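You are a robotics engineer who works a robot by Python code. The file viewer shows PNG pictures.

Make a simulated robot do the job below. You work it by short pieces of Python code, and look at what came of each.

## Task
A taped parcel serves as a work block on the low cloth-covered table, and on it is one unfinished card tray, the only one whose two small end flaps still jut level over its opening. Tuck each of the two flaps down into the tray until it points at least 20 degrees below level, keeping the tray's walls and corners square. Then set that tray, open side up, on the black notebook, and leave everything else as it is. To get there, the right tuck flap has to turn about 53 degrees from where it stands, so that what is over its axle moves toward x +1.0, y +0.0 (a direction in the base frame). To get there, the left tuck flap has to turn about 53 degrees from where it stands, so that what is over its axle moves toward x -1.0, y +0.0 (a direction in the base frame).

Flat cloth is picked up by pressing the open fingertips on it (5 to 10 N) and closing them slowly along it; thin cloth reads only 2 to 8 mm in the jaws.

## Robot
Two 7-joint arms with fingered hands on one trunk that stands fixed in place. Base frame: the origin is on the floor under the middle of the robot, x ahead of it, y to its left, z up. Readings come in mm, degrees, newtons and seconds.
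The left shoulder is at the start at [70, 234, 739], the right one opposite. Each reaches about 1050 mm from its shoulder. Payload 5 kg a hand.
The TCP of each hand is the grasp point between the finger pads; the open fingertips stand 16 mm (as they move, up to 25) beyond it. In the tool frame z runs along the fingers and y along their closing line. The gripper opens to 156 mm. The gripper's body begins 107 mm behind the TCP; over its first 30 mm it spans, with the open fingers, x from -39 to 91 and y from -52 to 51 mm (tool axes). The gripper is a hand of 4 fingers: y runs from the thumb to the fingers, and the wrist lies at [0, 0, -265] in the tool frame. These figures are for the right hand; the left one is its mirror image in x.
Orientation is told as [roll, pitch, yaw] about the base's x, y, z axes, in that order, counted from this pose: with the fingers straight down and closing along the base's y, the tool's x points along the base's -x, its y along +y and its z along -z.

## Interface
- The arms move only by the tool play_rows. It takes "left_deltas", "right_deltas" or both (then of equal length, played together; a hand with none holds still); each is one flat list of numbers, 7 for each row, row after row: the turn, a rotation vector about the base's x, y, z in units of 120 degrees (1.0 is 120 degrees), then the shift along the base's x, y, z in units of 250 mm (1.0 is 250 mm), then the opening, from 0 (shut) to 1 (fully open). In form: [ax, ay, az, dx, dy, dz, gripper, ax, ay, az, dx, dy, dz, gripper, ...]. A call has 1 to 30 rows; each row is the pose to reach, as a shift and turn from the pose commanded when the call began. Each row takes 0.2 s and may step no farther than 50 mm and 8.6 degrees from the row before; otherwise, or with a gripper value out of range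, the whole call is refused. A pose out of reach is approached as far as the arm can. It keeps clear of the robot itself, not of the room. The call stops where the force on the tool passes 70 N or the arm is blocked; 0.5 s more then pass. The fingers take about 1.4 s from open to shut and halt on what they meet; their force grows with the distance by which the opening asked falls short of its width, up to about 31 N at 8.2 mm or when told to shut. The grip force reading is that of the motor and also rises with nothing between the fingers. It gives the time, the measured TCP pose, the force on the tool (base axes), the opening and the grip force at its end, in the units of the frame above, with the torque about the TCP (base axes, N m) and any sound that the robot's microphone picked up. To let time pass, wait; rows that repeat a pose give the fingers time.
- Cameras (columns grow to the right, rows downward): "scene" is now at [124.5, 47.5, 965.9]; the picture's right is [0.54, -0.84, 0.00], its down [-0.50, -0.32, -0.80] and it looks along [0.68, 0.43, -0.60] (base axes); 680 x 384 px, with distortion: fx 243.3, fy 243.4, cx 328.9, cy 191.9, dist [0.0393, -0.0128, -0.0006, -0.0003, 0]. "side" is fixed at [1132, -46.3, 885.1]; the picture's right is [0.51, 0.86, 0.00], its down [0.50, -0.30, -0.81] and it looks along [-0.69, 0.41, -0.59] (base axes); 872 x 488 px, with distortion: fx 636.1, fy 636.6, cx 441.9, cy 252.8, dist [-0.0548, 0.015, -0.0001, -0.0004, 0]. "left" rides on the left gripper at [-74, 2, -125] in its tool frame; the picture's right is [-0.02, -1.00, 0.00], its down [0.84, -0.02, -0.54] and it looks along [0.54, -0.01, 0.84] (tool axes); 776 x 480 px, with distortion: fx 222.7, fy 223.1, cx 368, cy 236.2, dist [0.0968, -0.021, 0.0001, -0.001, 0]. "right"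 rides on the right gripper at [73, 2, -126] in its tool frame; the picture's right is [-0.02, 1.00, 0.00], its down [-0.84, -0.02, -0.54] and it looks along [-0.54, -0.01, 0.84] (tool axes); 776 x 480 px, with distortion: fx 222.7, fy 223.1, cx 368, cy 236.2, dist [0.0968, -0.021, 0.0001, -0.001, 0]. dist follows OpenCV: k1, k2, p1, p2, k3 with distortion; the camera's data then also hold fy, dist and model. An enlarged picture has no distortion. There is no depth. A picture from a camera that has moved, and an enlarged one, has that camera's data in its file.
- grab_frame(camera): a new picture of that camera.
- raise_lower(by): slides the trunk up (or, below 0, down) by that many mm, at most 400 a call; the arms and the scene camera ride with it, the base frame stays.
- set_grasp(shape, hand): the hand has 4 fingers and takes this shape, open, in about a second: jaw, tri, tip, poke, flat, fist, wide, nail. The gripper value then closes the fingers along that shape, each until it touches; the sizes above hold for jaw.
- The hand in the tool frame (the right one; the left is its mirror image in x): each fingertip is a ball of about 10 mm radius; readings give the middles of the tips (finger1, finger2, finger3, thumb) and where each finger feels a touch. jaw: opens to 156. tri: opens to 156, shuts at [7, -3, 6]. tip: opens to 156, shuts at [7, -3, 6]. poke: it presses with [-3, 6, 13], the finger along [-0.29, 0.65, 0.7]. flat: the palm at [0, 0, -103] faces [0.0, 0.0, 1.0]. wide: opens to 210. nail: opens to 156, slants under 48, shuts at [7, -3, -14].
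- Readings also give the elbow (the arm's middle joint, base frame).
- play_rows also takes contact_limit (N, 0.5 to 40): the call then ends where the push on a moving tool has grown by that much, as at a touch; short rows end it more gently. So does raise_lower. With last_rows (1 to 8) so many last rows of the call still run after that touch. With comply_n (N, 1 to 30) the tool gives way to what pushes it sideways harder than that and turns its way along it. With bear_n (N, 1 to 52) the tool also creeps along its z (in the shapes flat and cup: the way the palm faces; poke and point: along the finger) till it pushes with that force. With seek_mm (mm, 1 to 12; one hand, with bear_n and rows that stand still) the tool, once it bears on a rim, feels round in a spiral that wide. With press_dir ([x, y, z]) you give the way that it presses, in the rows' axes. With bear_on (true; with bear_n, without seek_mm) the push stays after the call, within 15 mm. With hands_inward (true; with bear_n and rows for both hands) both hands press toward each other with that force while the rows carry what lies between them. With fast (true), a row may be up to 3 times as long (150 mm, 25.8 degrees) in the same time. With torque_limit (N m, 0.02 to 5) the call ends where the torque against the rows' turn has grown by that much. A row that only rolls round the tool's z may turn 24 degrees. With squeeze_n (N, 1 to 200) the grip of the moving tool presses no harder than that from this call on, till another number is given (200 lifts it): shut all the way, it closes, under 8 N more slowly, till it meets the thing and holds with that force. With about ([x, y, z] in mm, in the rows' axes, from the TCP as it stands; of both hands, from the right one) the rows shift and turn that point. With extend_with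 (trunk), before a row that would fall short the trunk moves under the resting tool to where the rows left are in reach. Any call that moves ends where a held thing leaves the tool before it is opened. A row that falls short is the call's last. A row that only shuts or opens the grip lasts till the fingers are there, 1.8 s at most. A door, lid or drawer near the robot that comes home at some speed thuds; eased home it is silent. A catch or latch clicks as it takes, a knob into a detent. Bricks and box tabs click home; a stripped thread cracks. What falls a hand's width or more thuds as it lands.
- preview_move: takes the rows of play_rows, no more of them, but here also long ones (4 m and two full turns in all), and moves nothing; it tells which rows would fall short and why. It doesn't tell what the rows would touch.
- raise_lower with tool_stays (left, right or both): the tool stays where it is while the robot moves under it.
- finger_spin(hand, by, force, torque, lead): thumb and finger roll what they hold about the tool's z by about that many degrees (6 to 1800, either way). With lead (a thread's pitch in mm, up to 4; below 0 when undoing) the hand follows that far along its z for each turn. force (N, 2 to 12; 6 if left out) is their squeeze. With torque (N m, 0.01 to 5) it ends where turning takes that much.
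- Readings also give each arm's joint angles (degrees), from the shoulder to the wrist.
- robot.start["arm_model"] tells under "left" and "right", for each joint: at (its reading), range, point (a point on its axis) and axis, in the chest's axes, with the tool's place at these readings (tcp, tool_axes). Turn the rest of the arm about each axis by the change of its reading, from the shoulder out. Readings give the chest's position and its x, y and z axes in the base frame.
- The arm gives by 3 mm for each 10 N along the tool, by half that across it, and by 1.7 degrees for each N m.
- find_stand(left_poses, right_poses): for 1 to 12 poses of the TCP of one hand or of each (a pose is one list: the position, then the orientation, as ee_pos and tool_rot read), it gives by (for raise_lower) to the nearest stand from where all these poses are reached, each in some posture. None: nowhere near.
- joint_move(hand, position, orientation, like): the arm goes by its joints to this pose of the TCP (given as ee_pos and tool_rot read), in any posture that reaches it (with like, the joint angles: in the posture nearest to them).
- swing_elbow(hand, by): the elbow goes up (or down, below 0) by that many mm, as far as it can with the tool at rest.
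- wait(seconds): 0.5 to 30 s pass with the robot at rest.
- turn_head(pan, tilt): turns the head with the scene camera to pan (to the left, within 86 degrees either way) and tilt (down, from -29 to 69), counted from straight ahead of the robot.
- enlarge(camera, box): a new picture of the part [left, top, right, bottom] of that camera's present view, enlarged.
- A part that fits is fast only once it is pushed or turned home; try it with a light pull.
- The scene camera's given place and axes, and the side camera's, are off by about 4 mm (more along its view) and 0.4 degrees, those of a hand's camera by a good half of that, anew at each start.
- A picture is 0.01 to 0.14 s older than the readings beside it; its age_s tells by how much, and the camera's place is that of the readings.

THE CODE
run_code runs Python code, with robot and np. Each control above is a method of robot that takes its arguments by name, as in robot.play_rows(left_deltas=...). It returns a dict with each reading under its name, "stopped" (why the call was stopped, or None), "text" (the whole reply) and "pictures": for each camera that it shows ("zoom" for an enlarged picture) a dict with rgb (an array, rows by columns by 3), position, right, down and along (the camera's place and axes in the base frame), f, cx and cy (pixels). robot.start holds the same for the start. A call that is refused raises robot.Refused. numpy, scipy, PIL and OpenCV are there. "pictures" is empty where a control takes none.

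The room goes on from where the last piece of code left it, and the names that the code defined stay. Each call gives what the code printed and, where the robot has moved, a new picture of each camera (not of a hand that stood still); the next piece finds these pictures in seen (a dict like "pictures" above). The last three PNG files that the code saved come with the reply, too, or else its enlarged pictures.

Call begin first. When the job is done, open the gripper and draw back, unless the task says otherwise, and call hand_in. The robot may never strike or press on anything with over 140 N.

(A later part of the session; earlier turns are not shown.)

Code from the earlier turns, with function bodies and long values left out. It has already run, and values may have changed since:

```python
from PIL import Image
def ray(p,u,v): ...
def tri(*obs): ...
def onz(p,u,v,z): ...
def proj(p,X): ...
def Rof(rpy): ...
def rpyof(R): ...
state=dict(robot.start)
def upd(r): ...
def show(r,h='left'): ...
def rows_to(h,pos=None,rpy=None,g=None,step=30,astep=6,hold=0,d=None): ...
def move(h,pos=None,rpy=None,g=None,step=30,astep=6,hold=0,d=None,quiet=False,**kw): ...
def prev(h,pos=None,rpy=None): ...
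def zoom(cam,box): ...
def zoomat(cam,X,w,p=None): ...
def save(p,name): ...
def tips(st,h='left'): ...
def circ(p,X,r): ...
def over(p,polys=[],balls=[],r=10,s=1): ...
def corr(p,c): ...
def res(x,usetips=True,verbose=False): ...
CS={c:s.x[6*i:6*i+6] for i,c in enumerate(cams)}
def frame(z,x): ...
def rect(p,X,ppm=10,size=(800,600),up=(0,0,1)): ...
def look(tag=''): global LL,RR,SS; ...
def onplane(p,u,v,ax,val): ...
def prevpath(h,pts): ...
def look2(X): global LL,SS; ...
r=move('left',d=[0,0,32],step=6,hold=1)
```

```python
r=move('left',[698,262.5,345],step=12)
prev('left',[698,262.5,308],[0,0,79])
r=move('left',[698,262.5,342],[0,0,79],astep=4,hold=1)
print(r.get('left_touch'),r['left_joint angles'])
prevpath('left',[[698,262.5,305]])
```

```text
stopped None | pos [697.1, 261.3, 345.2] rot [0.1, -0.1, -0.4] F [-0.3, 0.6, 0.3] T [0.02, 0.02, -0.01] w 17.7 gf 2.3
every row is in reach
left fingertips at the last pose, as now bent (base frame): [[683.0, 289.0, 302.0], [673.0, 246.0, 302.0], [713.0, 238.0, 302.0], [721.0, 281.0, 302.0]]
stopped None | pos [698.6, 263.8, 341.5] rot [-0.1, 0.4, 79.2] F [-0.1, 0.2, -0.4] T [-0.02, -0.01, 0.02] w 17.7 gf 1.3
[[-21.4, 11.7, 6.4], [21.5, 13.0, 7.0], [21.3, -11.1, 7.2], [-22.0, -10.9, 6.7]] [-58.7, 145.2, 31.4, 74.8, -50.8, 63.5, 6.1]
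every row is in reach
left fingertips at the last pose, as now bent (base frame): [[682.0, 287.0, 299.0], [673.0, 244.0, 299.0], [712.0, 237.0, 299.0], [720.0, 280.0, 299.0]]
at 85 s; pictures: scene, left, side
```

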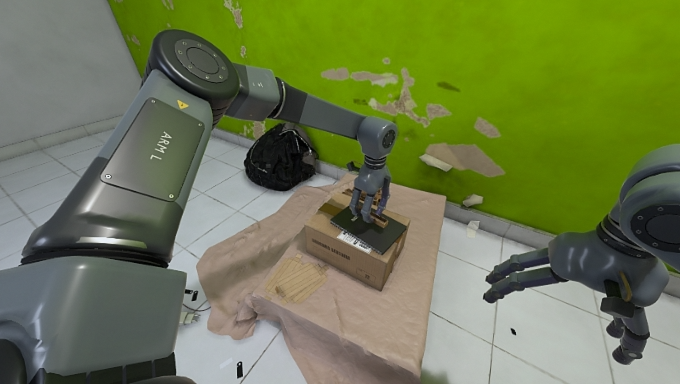

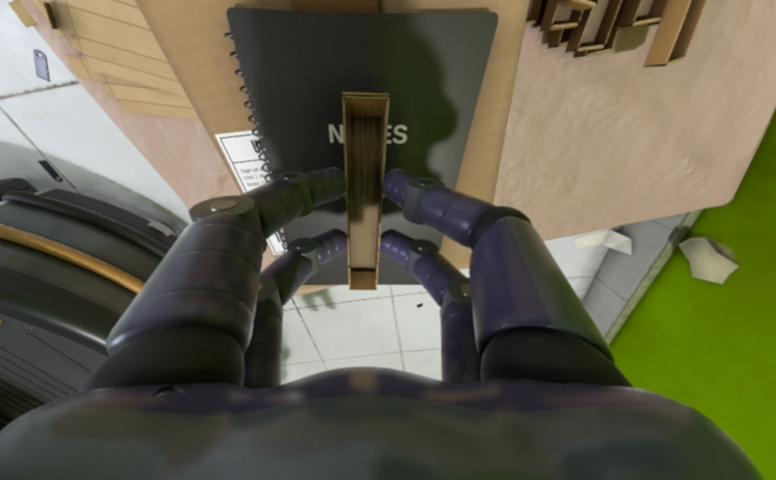

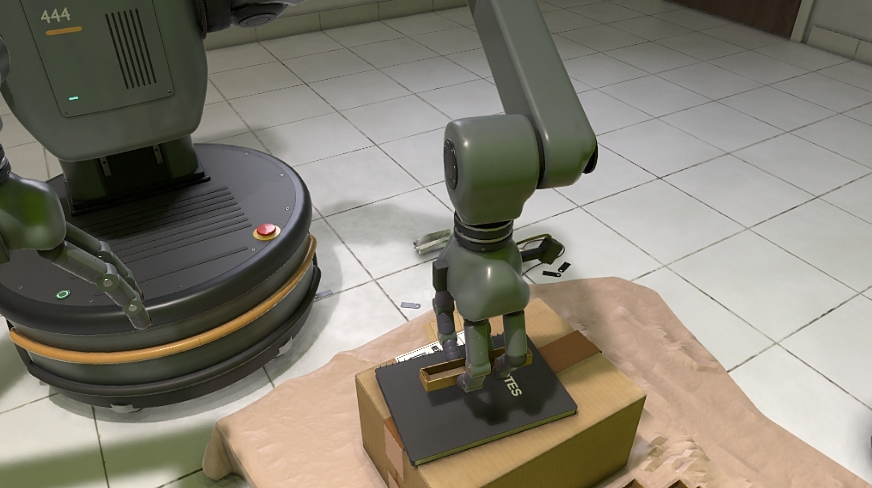

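```python
r=move('left',d=[0,0,-20],step=4,hold=1,contact_limit=3)
r=move('left',d=[0,0,-13],step=0.5,hold=2,contact_limit=1.5)
print(r['text'][:700])
look2([698,263,303])
```

```text
stopped None | pos [698.3, 262.8, 322.6] rot [0.0, 0.4, 79.0] F [-0.2, 0.4, -0.8] T [0.02, 0.01, 0.0] w 17.7 gf 1.2
stopped stopped in row 19 (left hand): the force on the tool changed by as much as was asked; the commanded pose now lies on the row's line, as far along as the tool got | pos [698.2, 262.7, 313.5] rot [-0.2, 0.3, 79.0] F [-0.4, 0.3, 1.3] T [0.0, 0.03, -0.01] w 17.8 gf 2.0
clock: 90.9
left_ee_pos: [698.2, 262.7, 313.5]
left_tool_rot: [-0.2, 0.3, 79.0]
left_ft_force: [-0.4, 0.3, 1.3]
left_torque: [0.0, 0.03, -0.01]
left_grip_width: 17.8
left_gripper_force: 2.0
left_shape: jaw
left_fingertips: [[-21.7, 19.8, 7.6], [21.5, 21.2, 7.0], [22.3, -19.3, 7.0], [-21.5, -19.4, 7.6]]
left_touch: [[-22.9, 12.9, 9.1], [21.7, 12.1, 6.9], [22.9, -12.0, 8.3], [-22.1, -11.4, 7.1]]
left_joint angles: [-61.3, 145.9, 31.0, 74.1, -50.7, 61.1, 5.9]
left_elbow: [346.8, 413.6, 763.9]
right_ee_pos: [520.3, -149.5, 444.4]
right_tool_rot: [-0.2, 0.1, -0.2]
right_ft_force: [-0.6, -0.9, 0.2]
right_torque: [-0.02, 0.04, 0.03]
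right_grip_width: 155.7
right_gripper_force: 0.0
right_shape: jaw
at 91 s; pictures: scene, left, side, b.png, c.png
```

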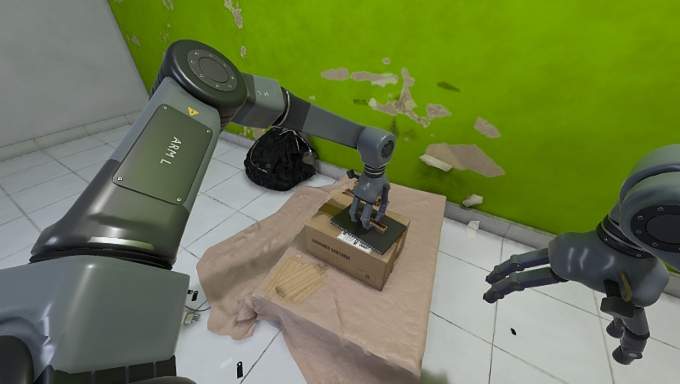

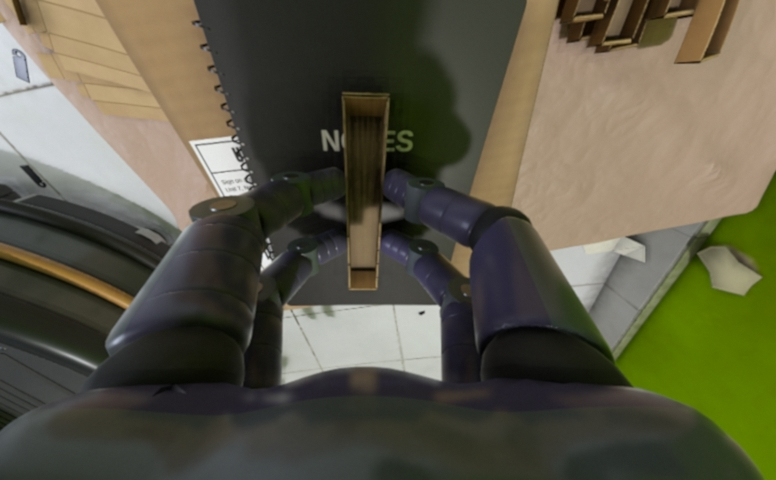

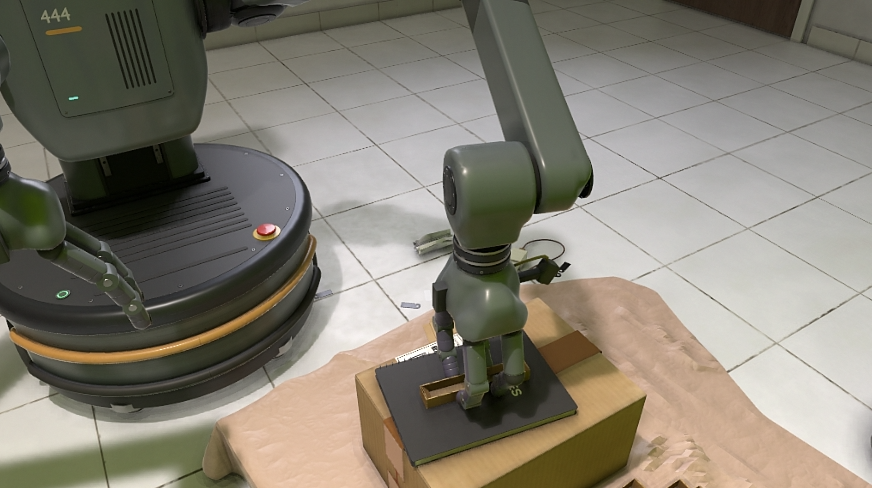

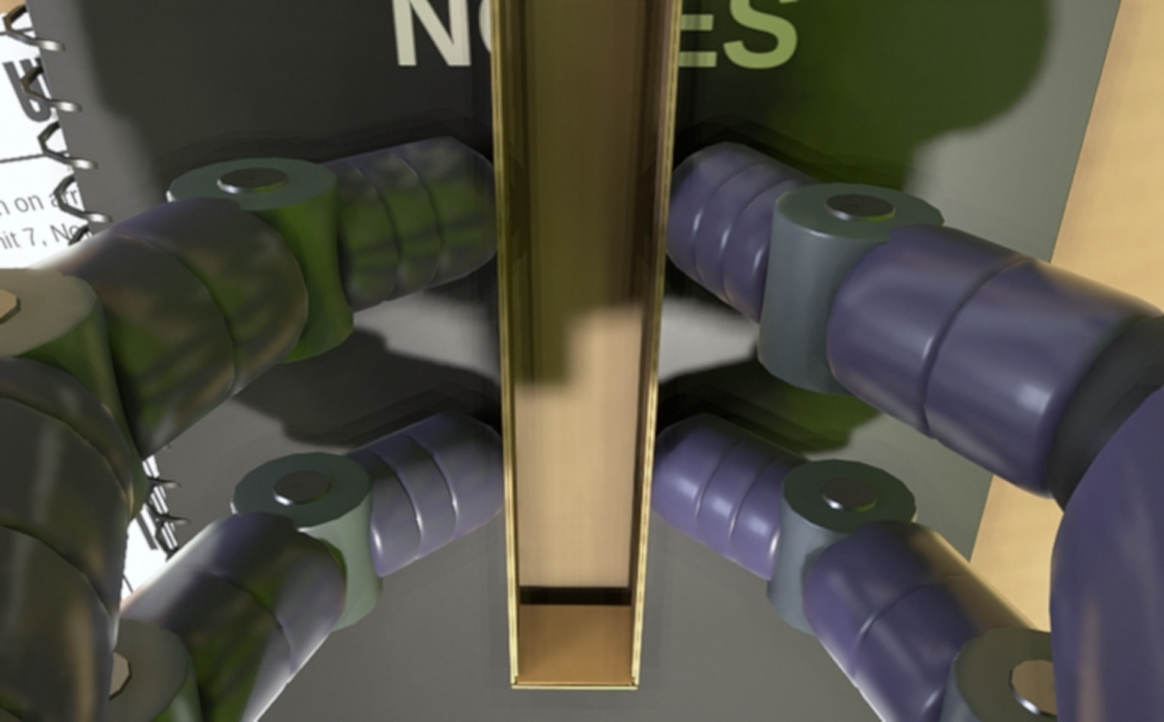

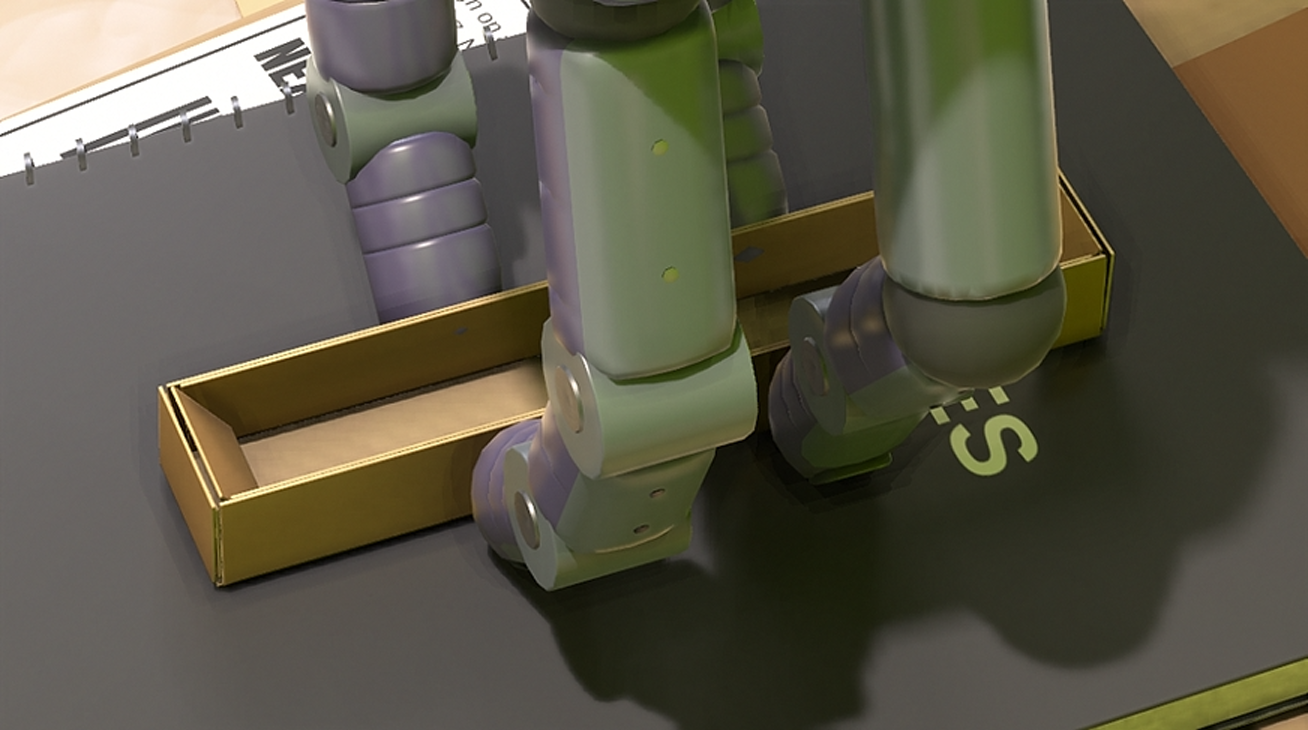

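```python
r=move('left',d=[0,0,0.5],g=0.28,hold=3)
print(r.get('left_touch'))
r=move('left',d=[0,0,35],step=5,hold=1)
r=move('left',d=[0,0,0],g=1.0,hold=2)
L7=zoomat('left',[698,263,305],290)
save(rect(corr(L7,CS['left']),[698,263,305],ppm=6,size=(500,1000),up=(0.19,0.98,0)),'a.png')
r=move('left',d=[0,0,70],step=15,hold=1)
S7=zoomat('side',[698,263,303],145);Image.fromarray(over(S7,s=1.5)).save('b.png')
C7=zoomat('scene',[698,263,303],110);Image.fromarray(over(C7,s=1.5)).save('c.png')
```

```text
stopped None | pos [697.9, 263.7, 314.8] rot [-0.2, 0.4, 79.0] F [-0.6, -0.1, -0.9] T [0.0, 0.0, 0.02] w 43.4 gf 0.0
None
stopped None | pos [697.3, 263.3, 350.6] rot [-0.2, 0.4, 79.0] F [0.9, -0.6, -0.7] T [-0.01, 0.0, 0.02] w 43.5 gf 0.1
stopped None | pos [697.4, 263.3, 350.1] rot [-0.2, 0.4, 79.0] F [0.6, 0.8, -0.4] T [-0.03, -0.02, 0.04] w 154.1 gf 0.0
stopped None | pos [699.5, 263.9, 419.9] rot [-0.3, 0.4, 79.0] F [0.2, -0.8, -0.3] T [0.03, 0.02, -0.03] w 154.1 gf 0.1
at 98 s; pictures: scene, left, side, a.png, b.png, c.png
```

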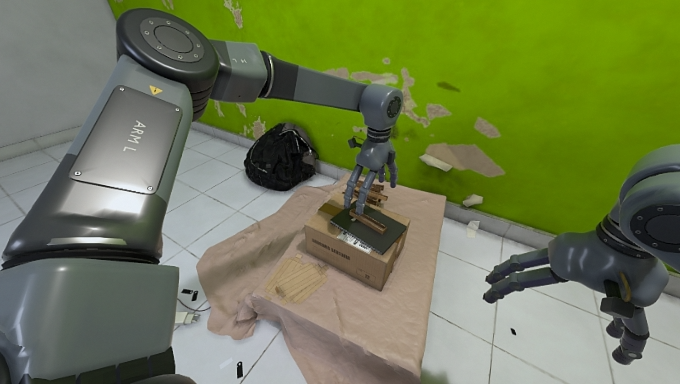

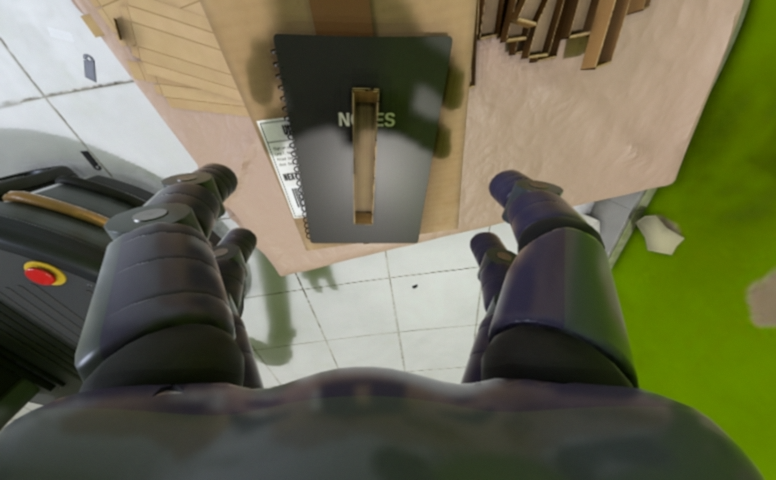

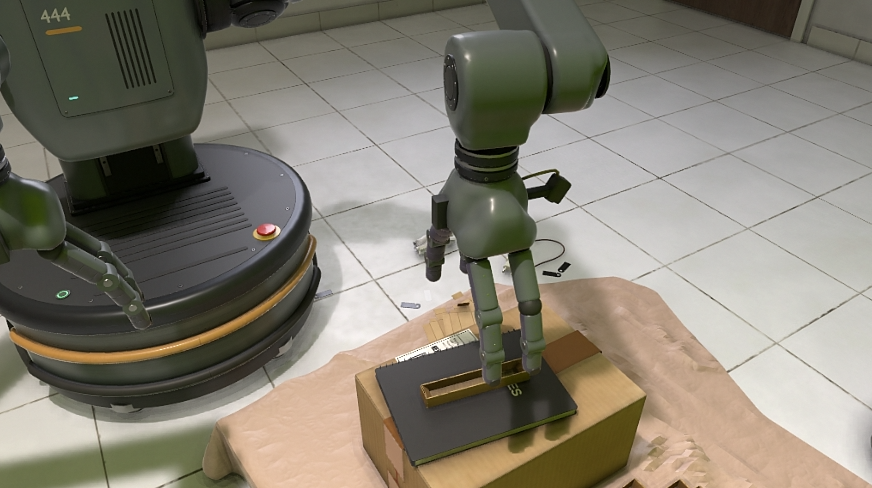

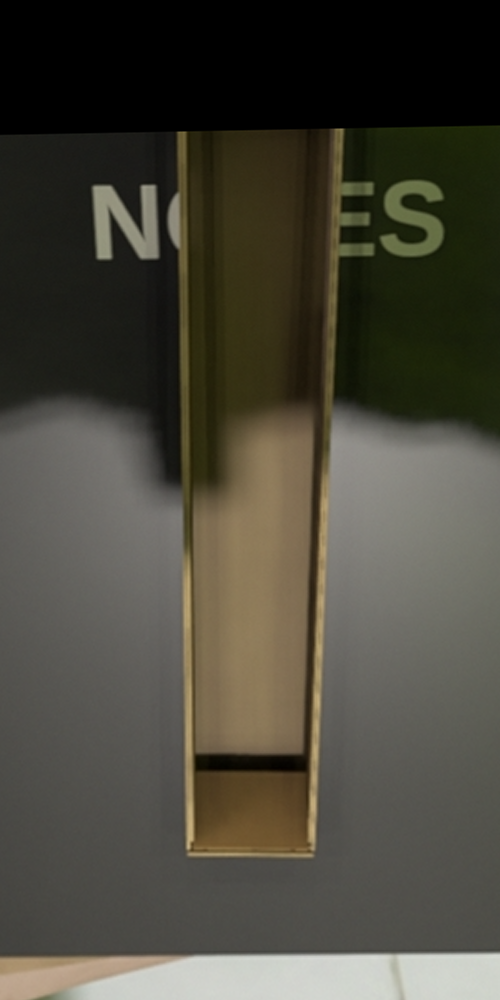

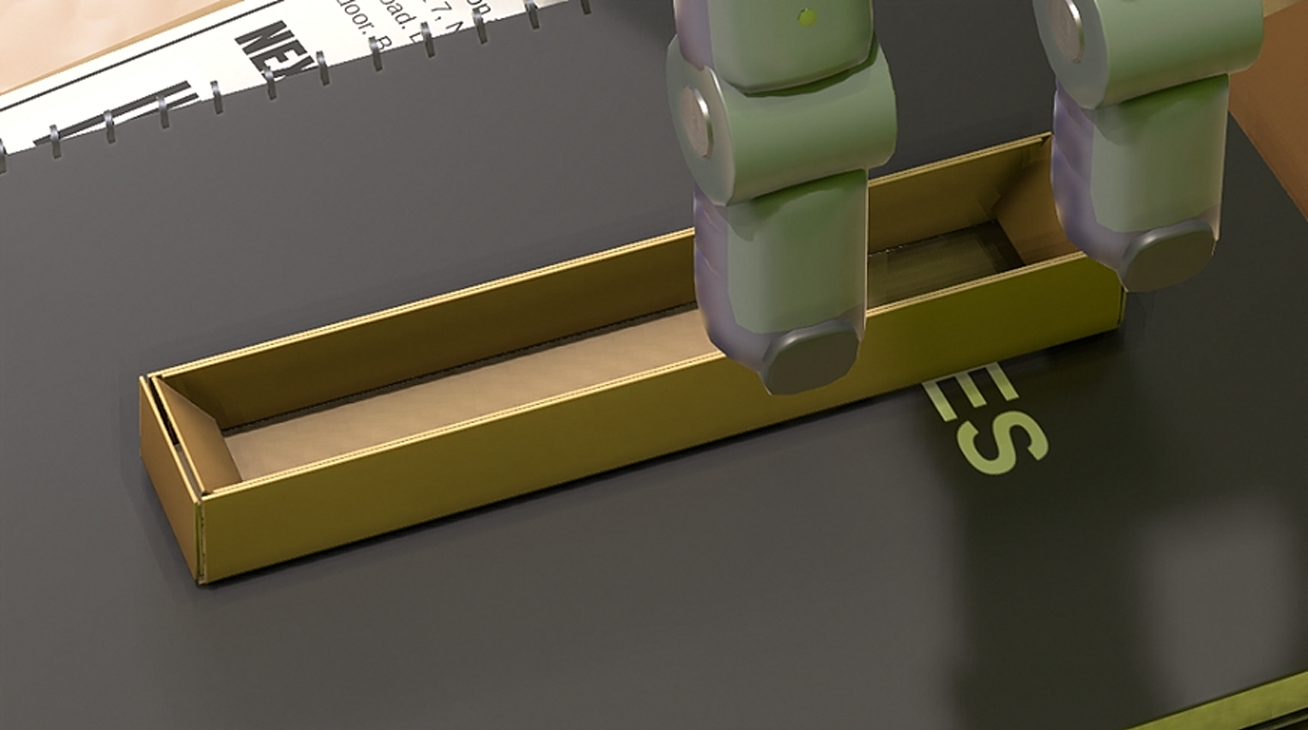

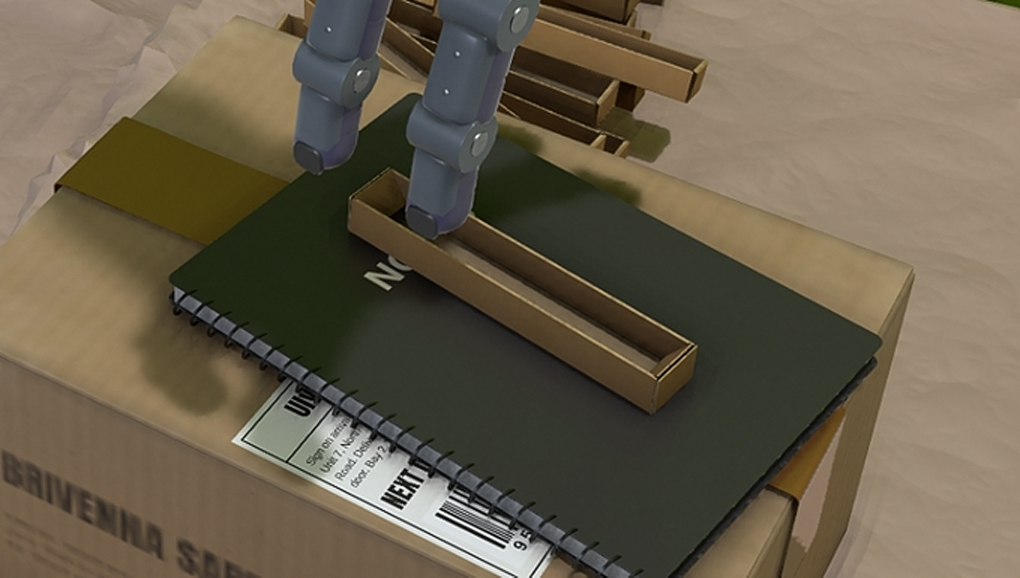

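```python
L8=zoomat('left',[700,275,305],240)
Q=rect(corr(L8,CS['left']),[698,263,310],ppm=7,size=(500,1100),up=(0.19,0.98,0));save(Q,'a.png')
r=move('left',[600,480,500],[0,0,30],step=25)
r=upd(robot.wait(seconds=8))
S8=zoomat('side',[698,263,303],145);Image.fromarray(over(S8,s=1.5)).save('b.png')
R8=zoomat('right',[698,263,303],125);Image.fromarray(over(R8,s=1.5)).save('c.png')
```

```text
stopped None | pos [598.7, 480.3, 500.6] rot [0.2, -0.3, 30.1] F [0.0, 0.4, 0.4] T [0.01, 0.0, -0.01] w 154.1 gf 0.0
at 109 s; pictures: scene, left, side, a.png, b.png, c.png
```

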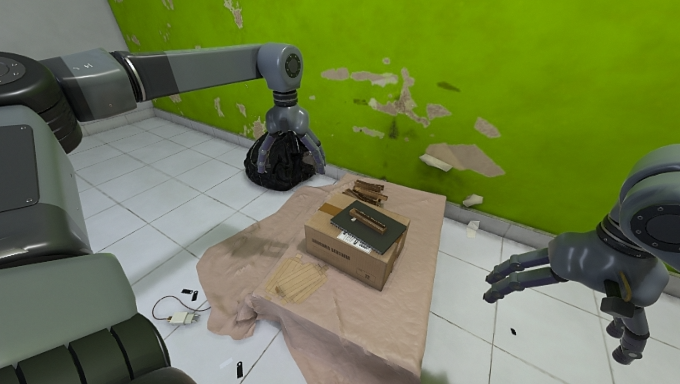

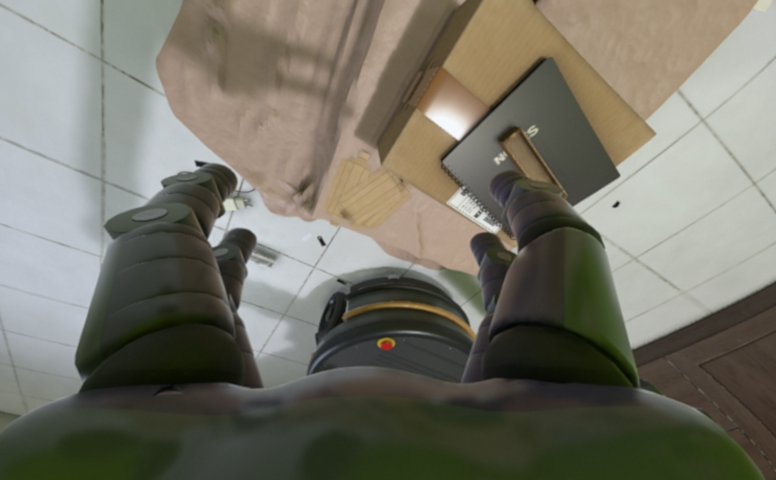

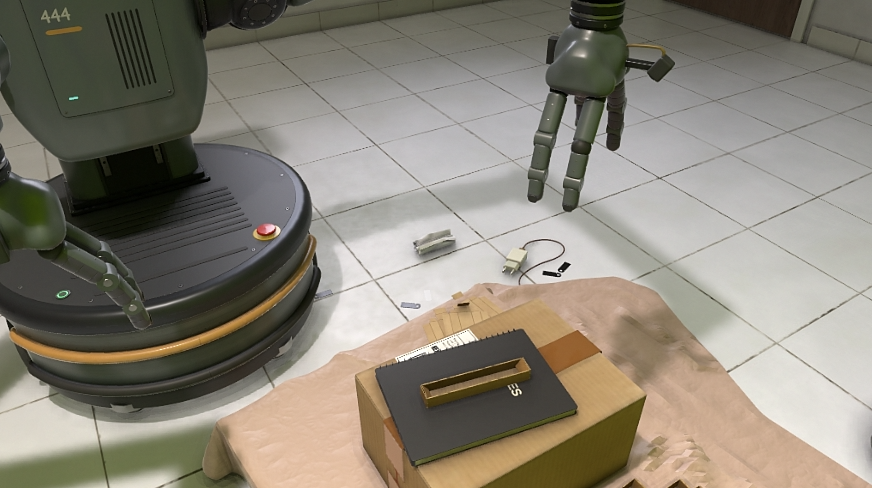

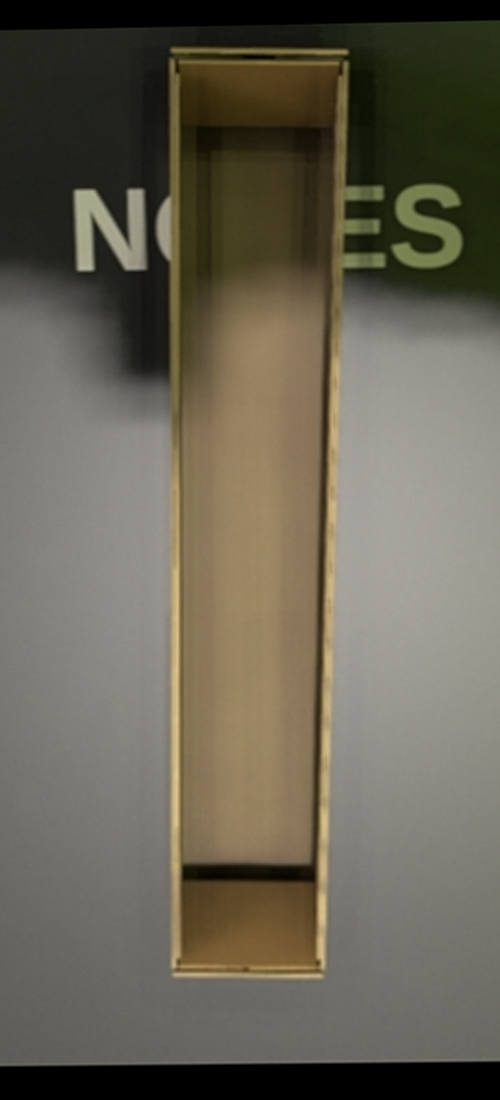

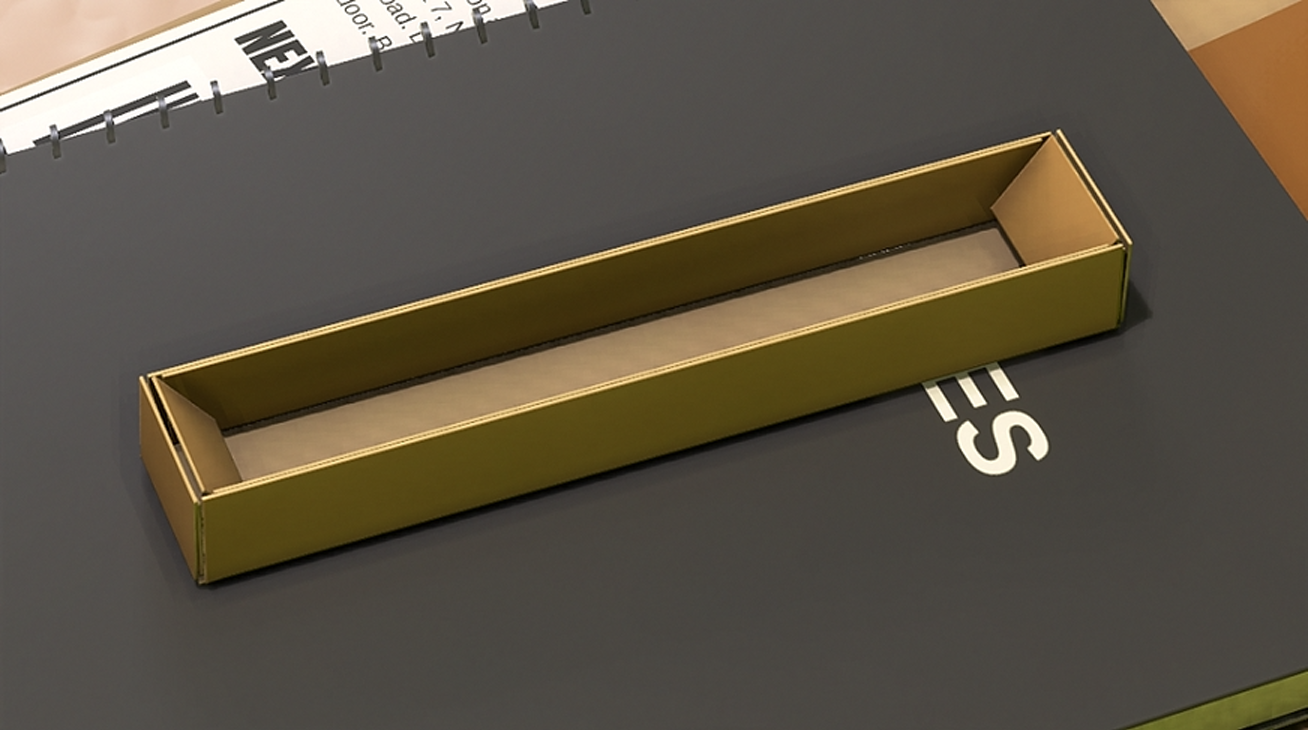

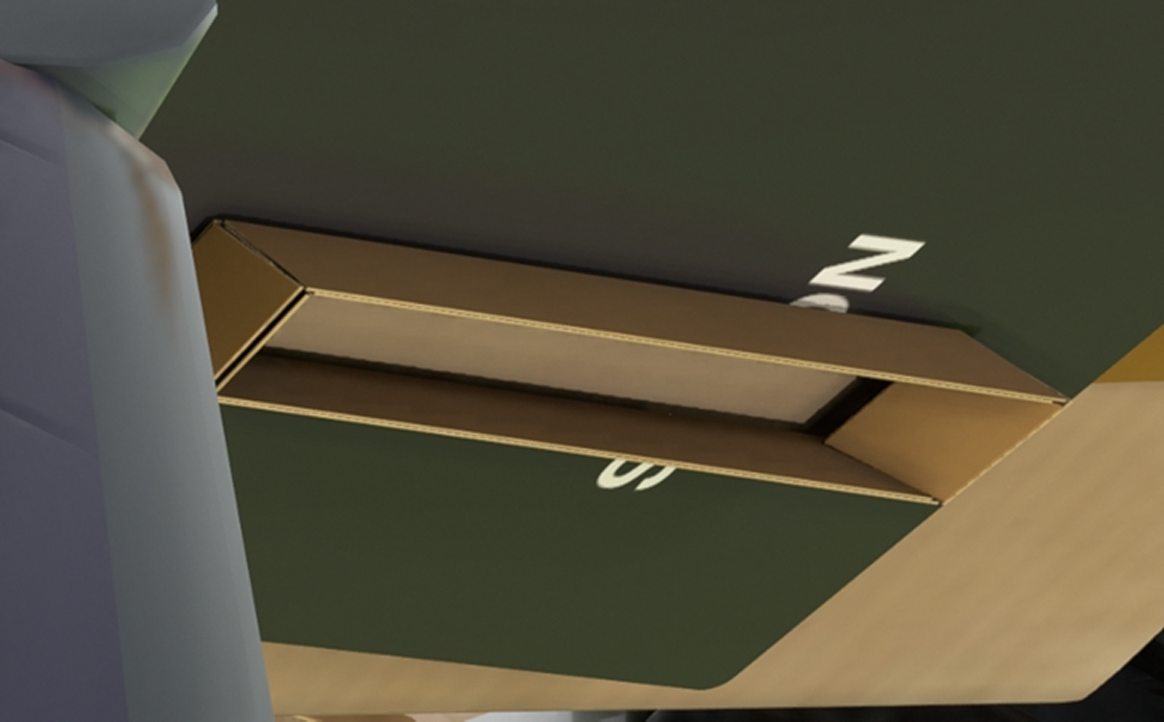

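```python
Sc=corr(S8,CS['side'])
def f(u,v): return (u/1.5,v/1.5)
a=onz(Sc,*f(152,375),311.5);b=onz(Sc,*f(1050,134),311.5);ax=(b-a)/np.linalg.norm(b-a);n=np.cross(ax,[0,0,1]);print('length',np.linalg.norm(b-a))
def onpl(u,v,P):
    o,d=ray(Sc,*f(u,v));return o+d*((P-o)@n)/(d@n)
for name,h,t in(('A',(158,378),(216,420)),('B',(1053,136),(991,208))):
    H=onpl(*h,a+n);T_=onpl(*t,a+n);dd=T_-H;print('flap',name,round(np.degrees(np.arctan2(-dd[2],abs(dd@ax))),1),round(np.linalg.norm(dd),1))
c1=onz(Sc,*f(203,501),311.5)
for name,t,bm in(('endA',(194,503),(198,582)),('endB',(1131,245),(1124,322))):
    H=onpl(*t,c1);T_=onpl(*bm,c1);dd=H-T_;print(name,'lean',round(np.degrees(np.arctan2(dd@ax,dd[2])),1))
print('rim width',np.linalg.norm(onz(Q,169,62,311.5)-onz(Q,349,62,311.5)),'end wall width',np.linalg.norm(onz(Q,171,50,311.5)-onz(Q,348,50,311.5)))
```

```text
length 131.65367446448275
flap A 54.6 13.7
flap B 52.3 14.2
endA lean -1.0
endB lean -1.1
rim width 23.53423038894625 end wall width 23.22068043792005
at 109 s; pictures: none, as the robot has not moved
```

Request:
hand_in()

```text
Handed in.
```

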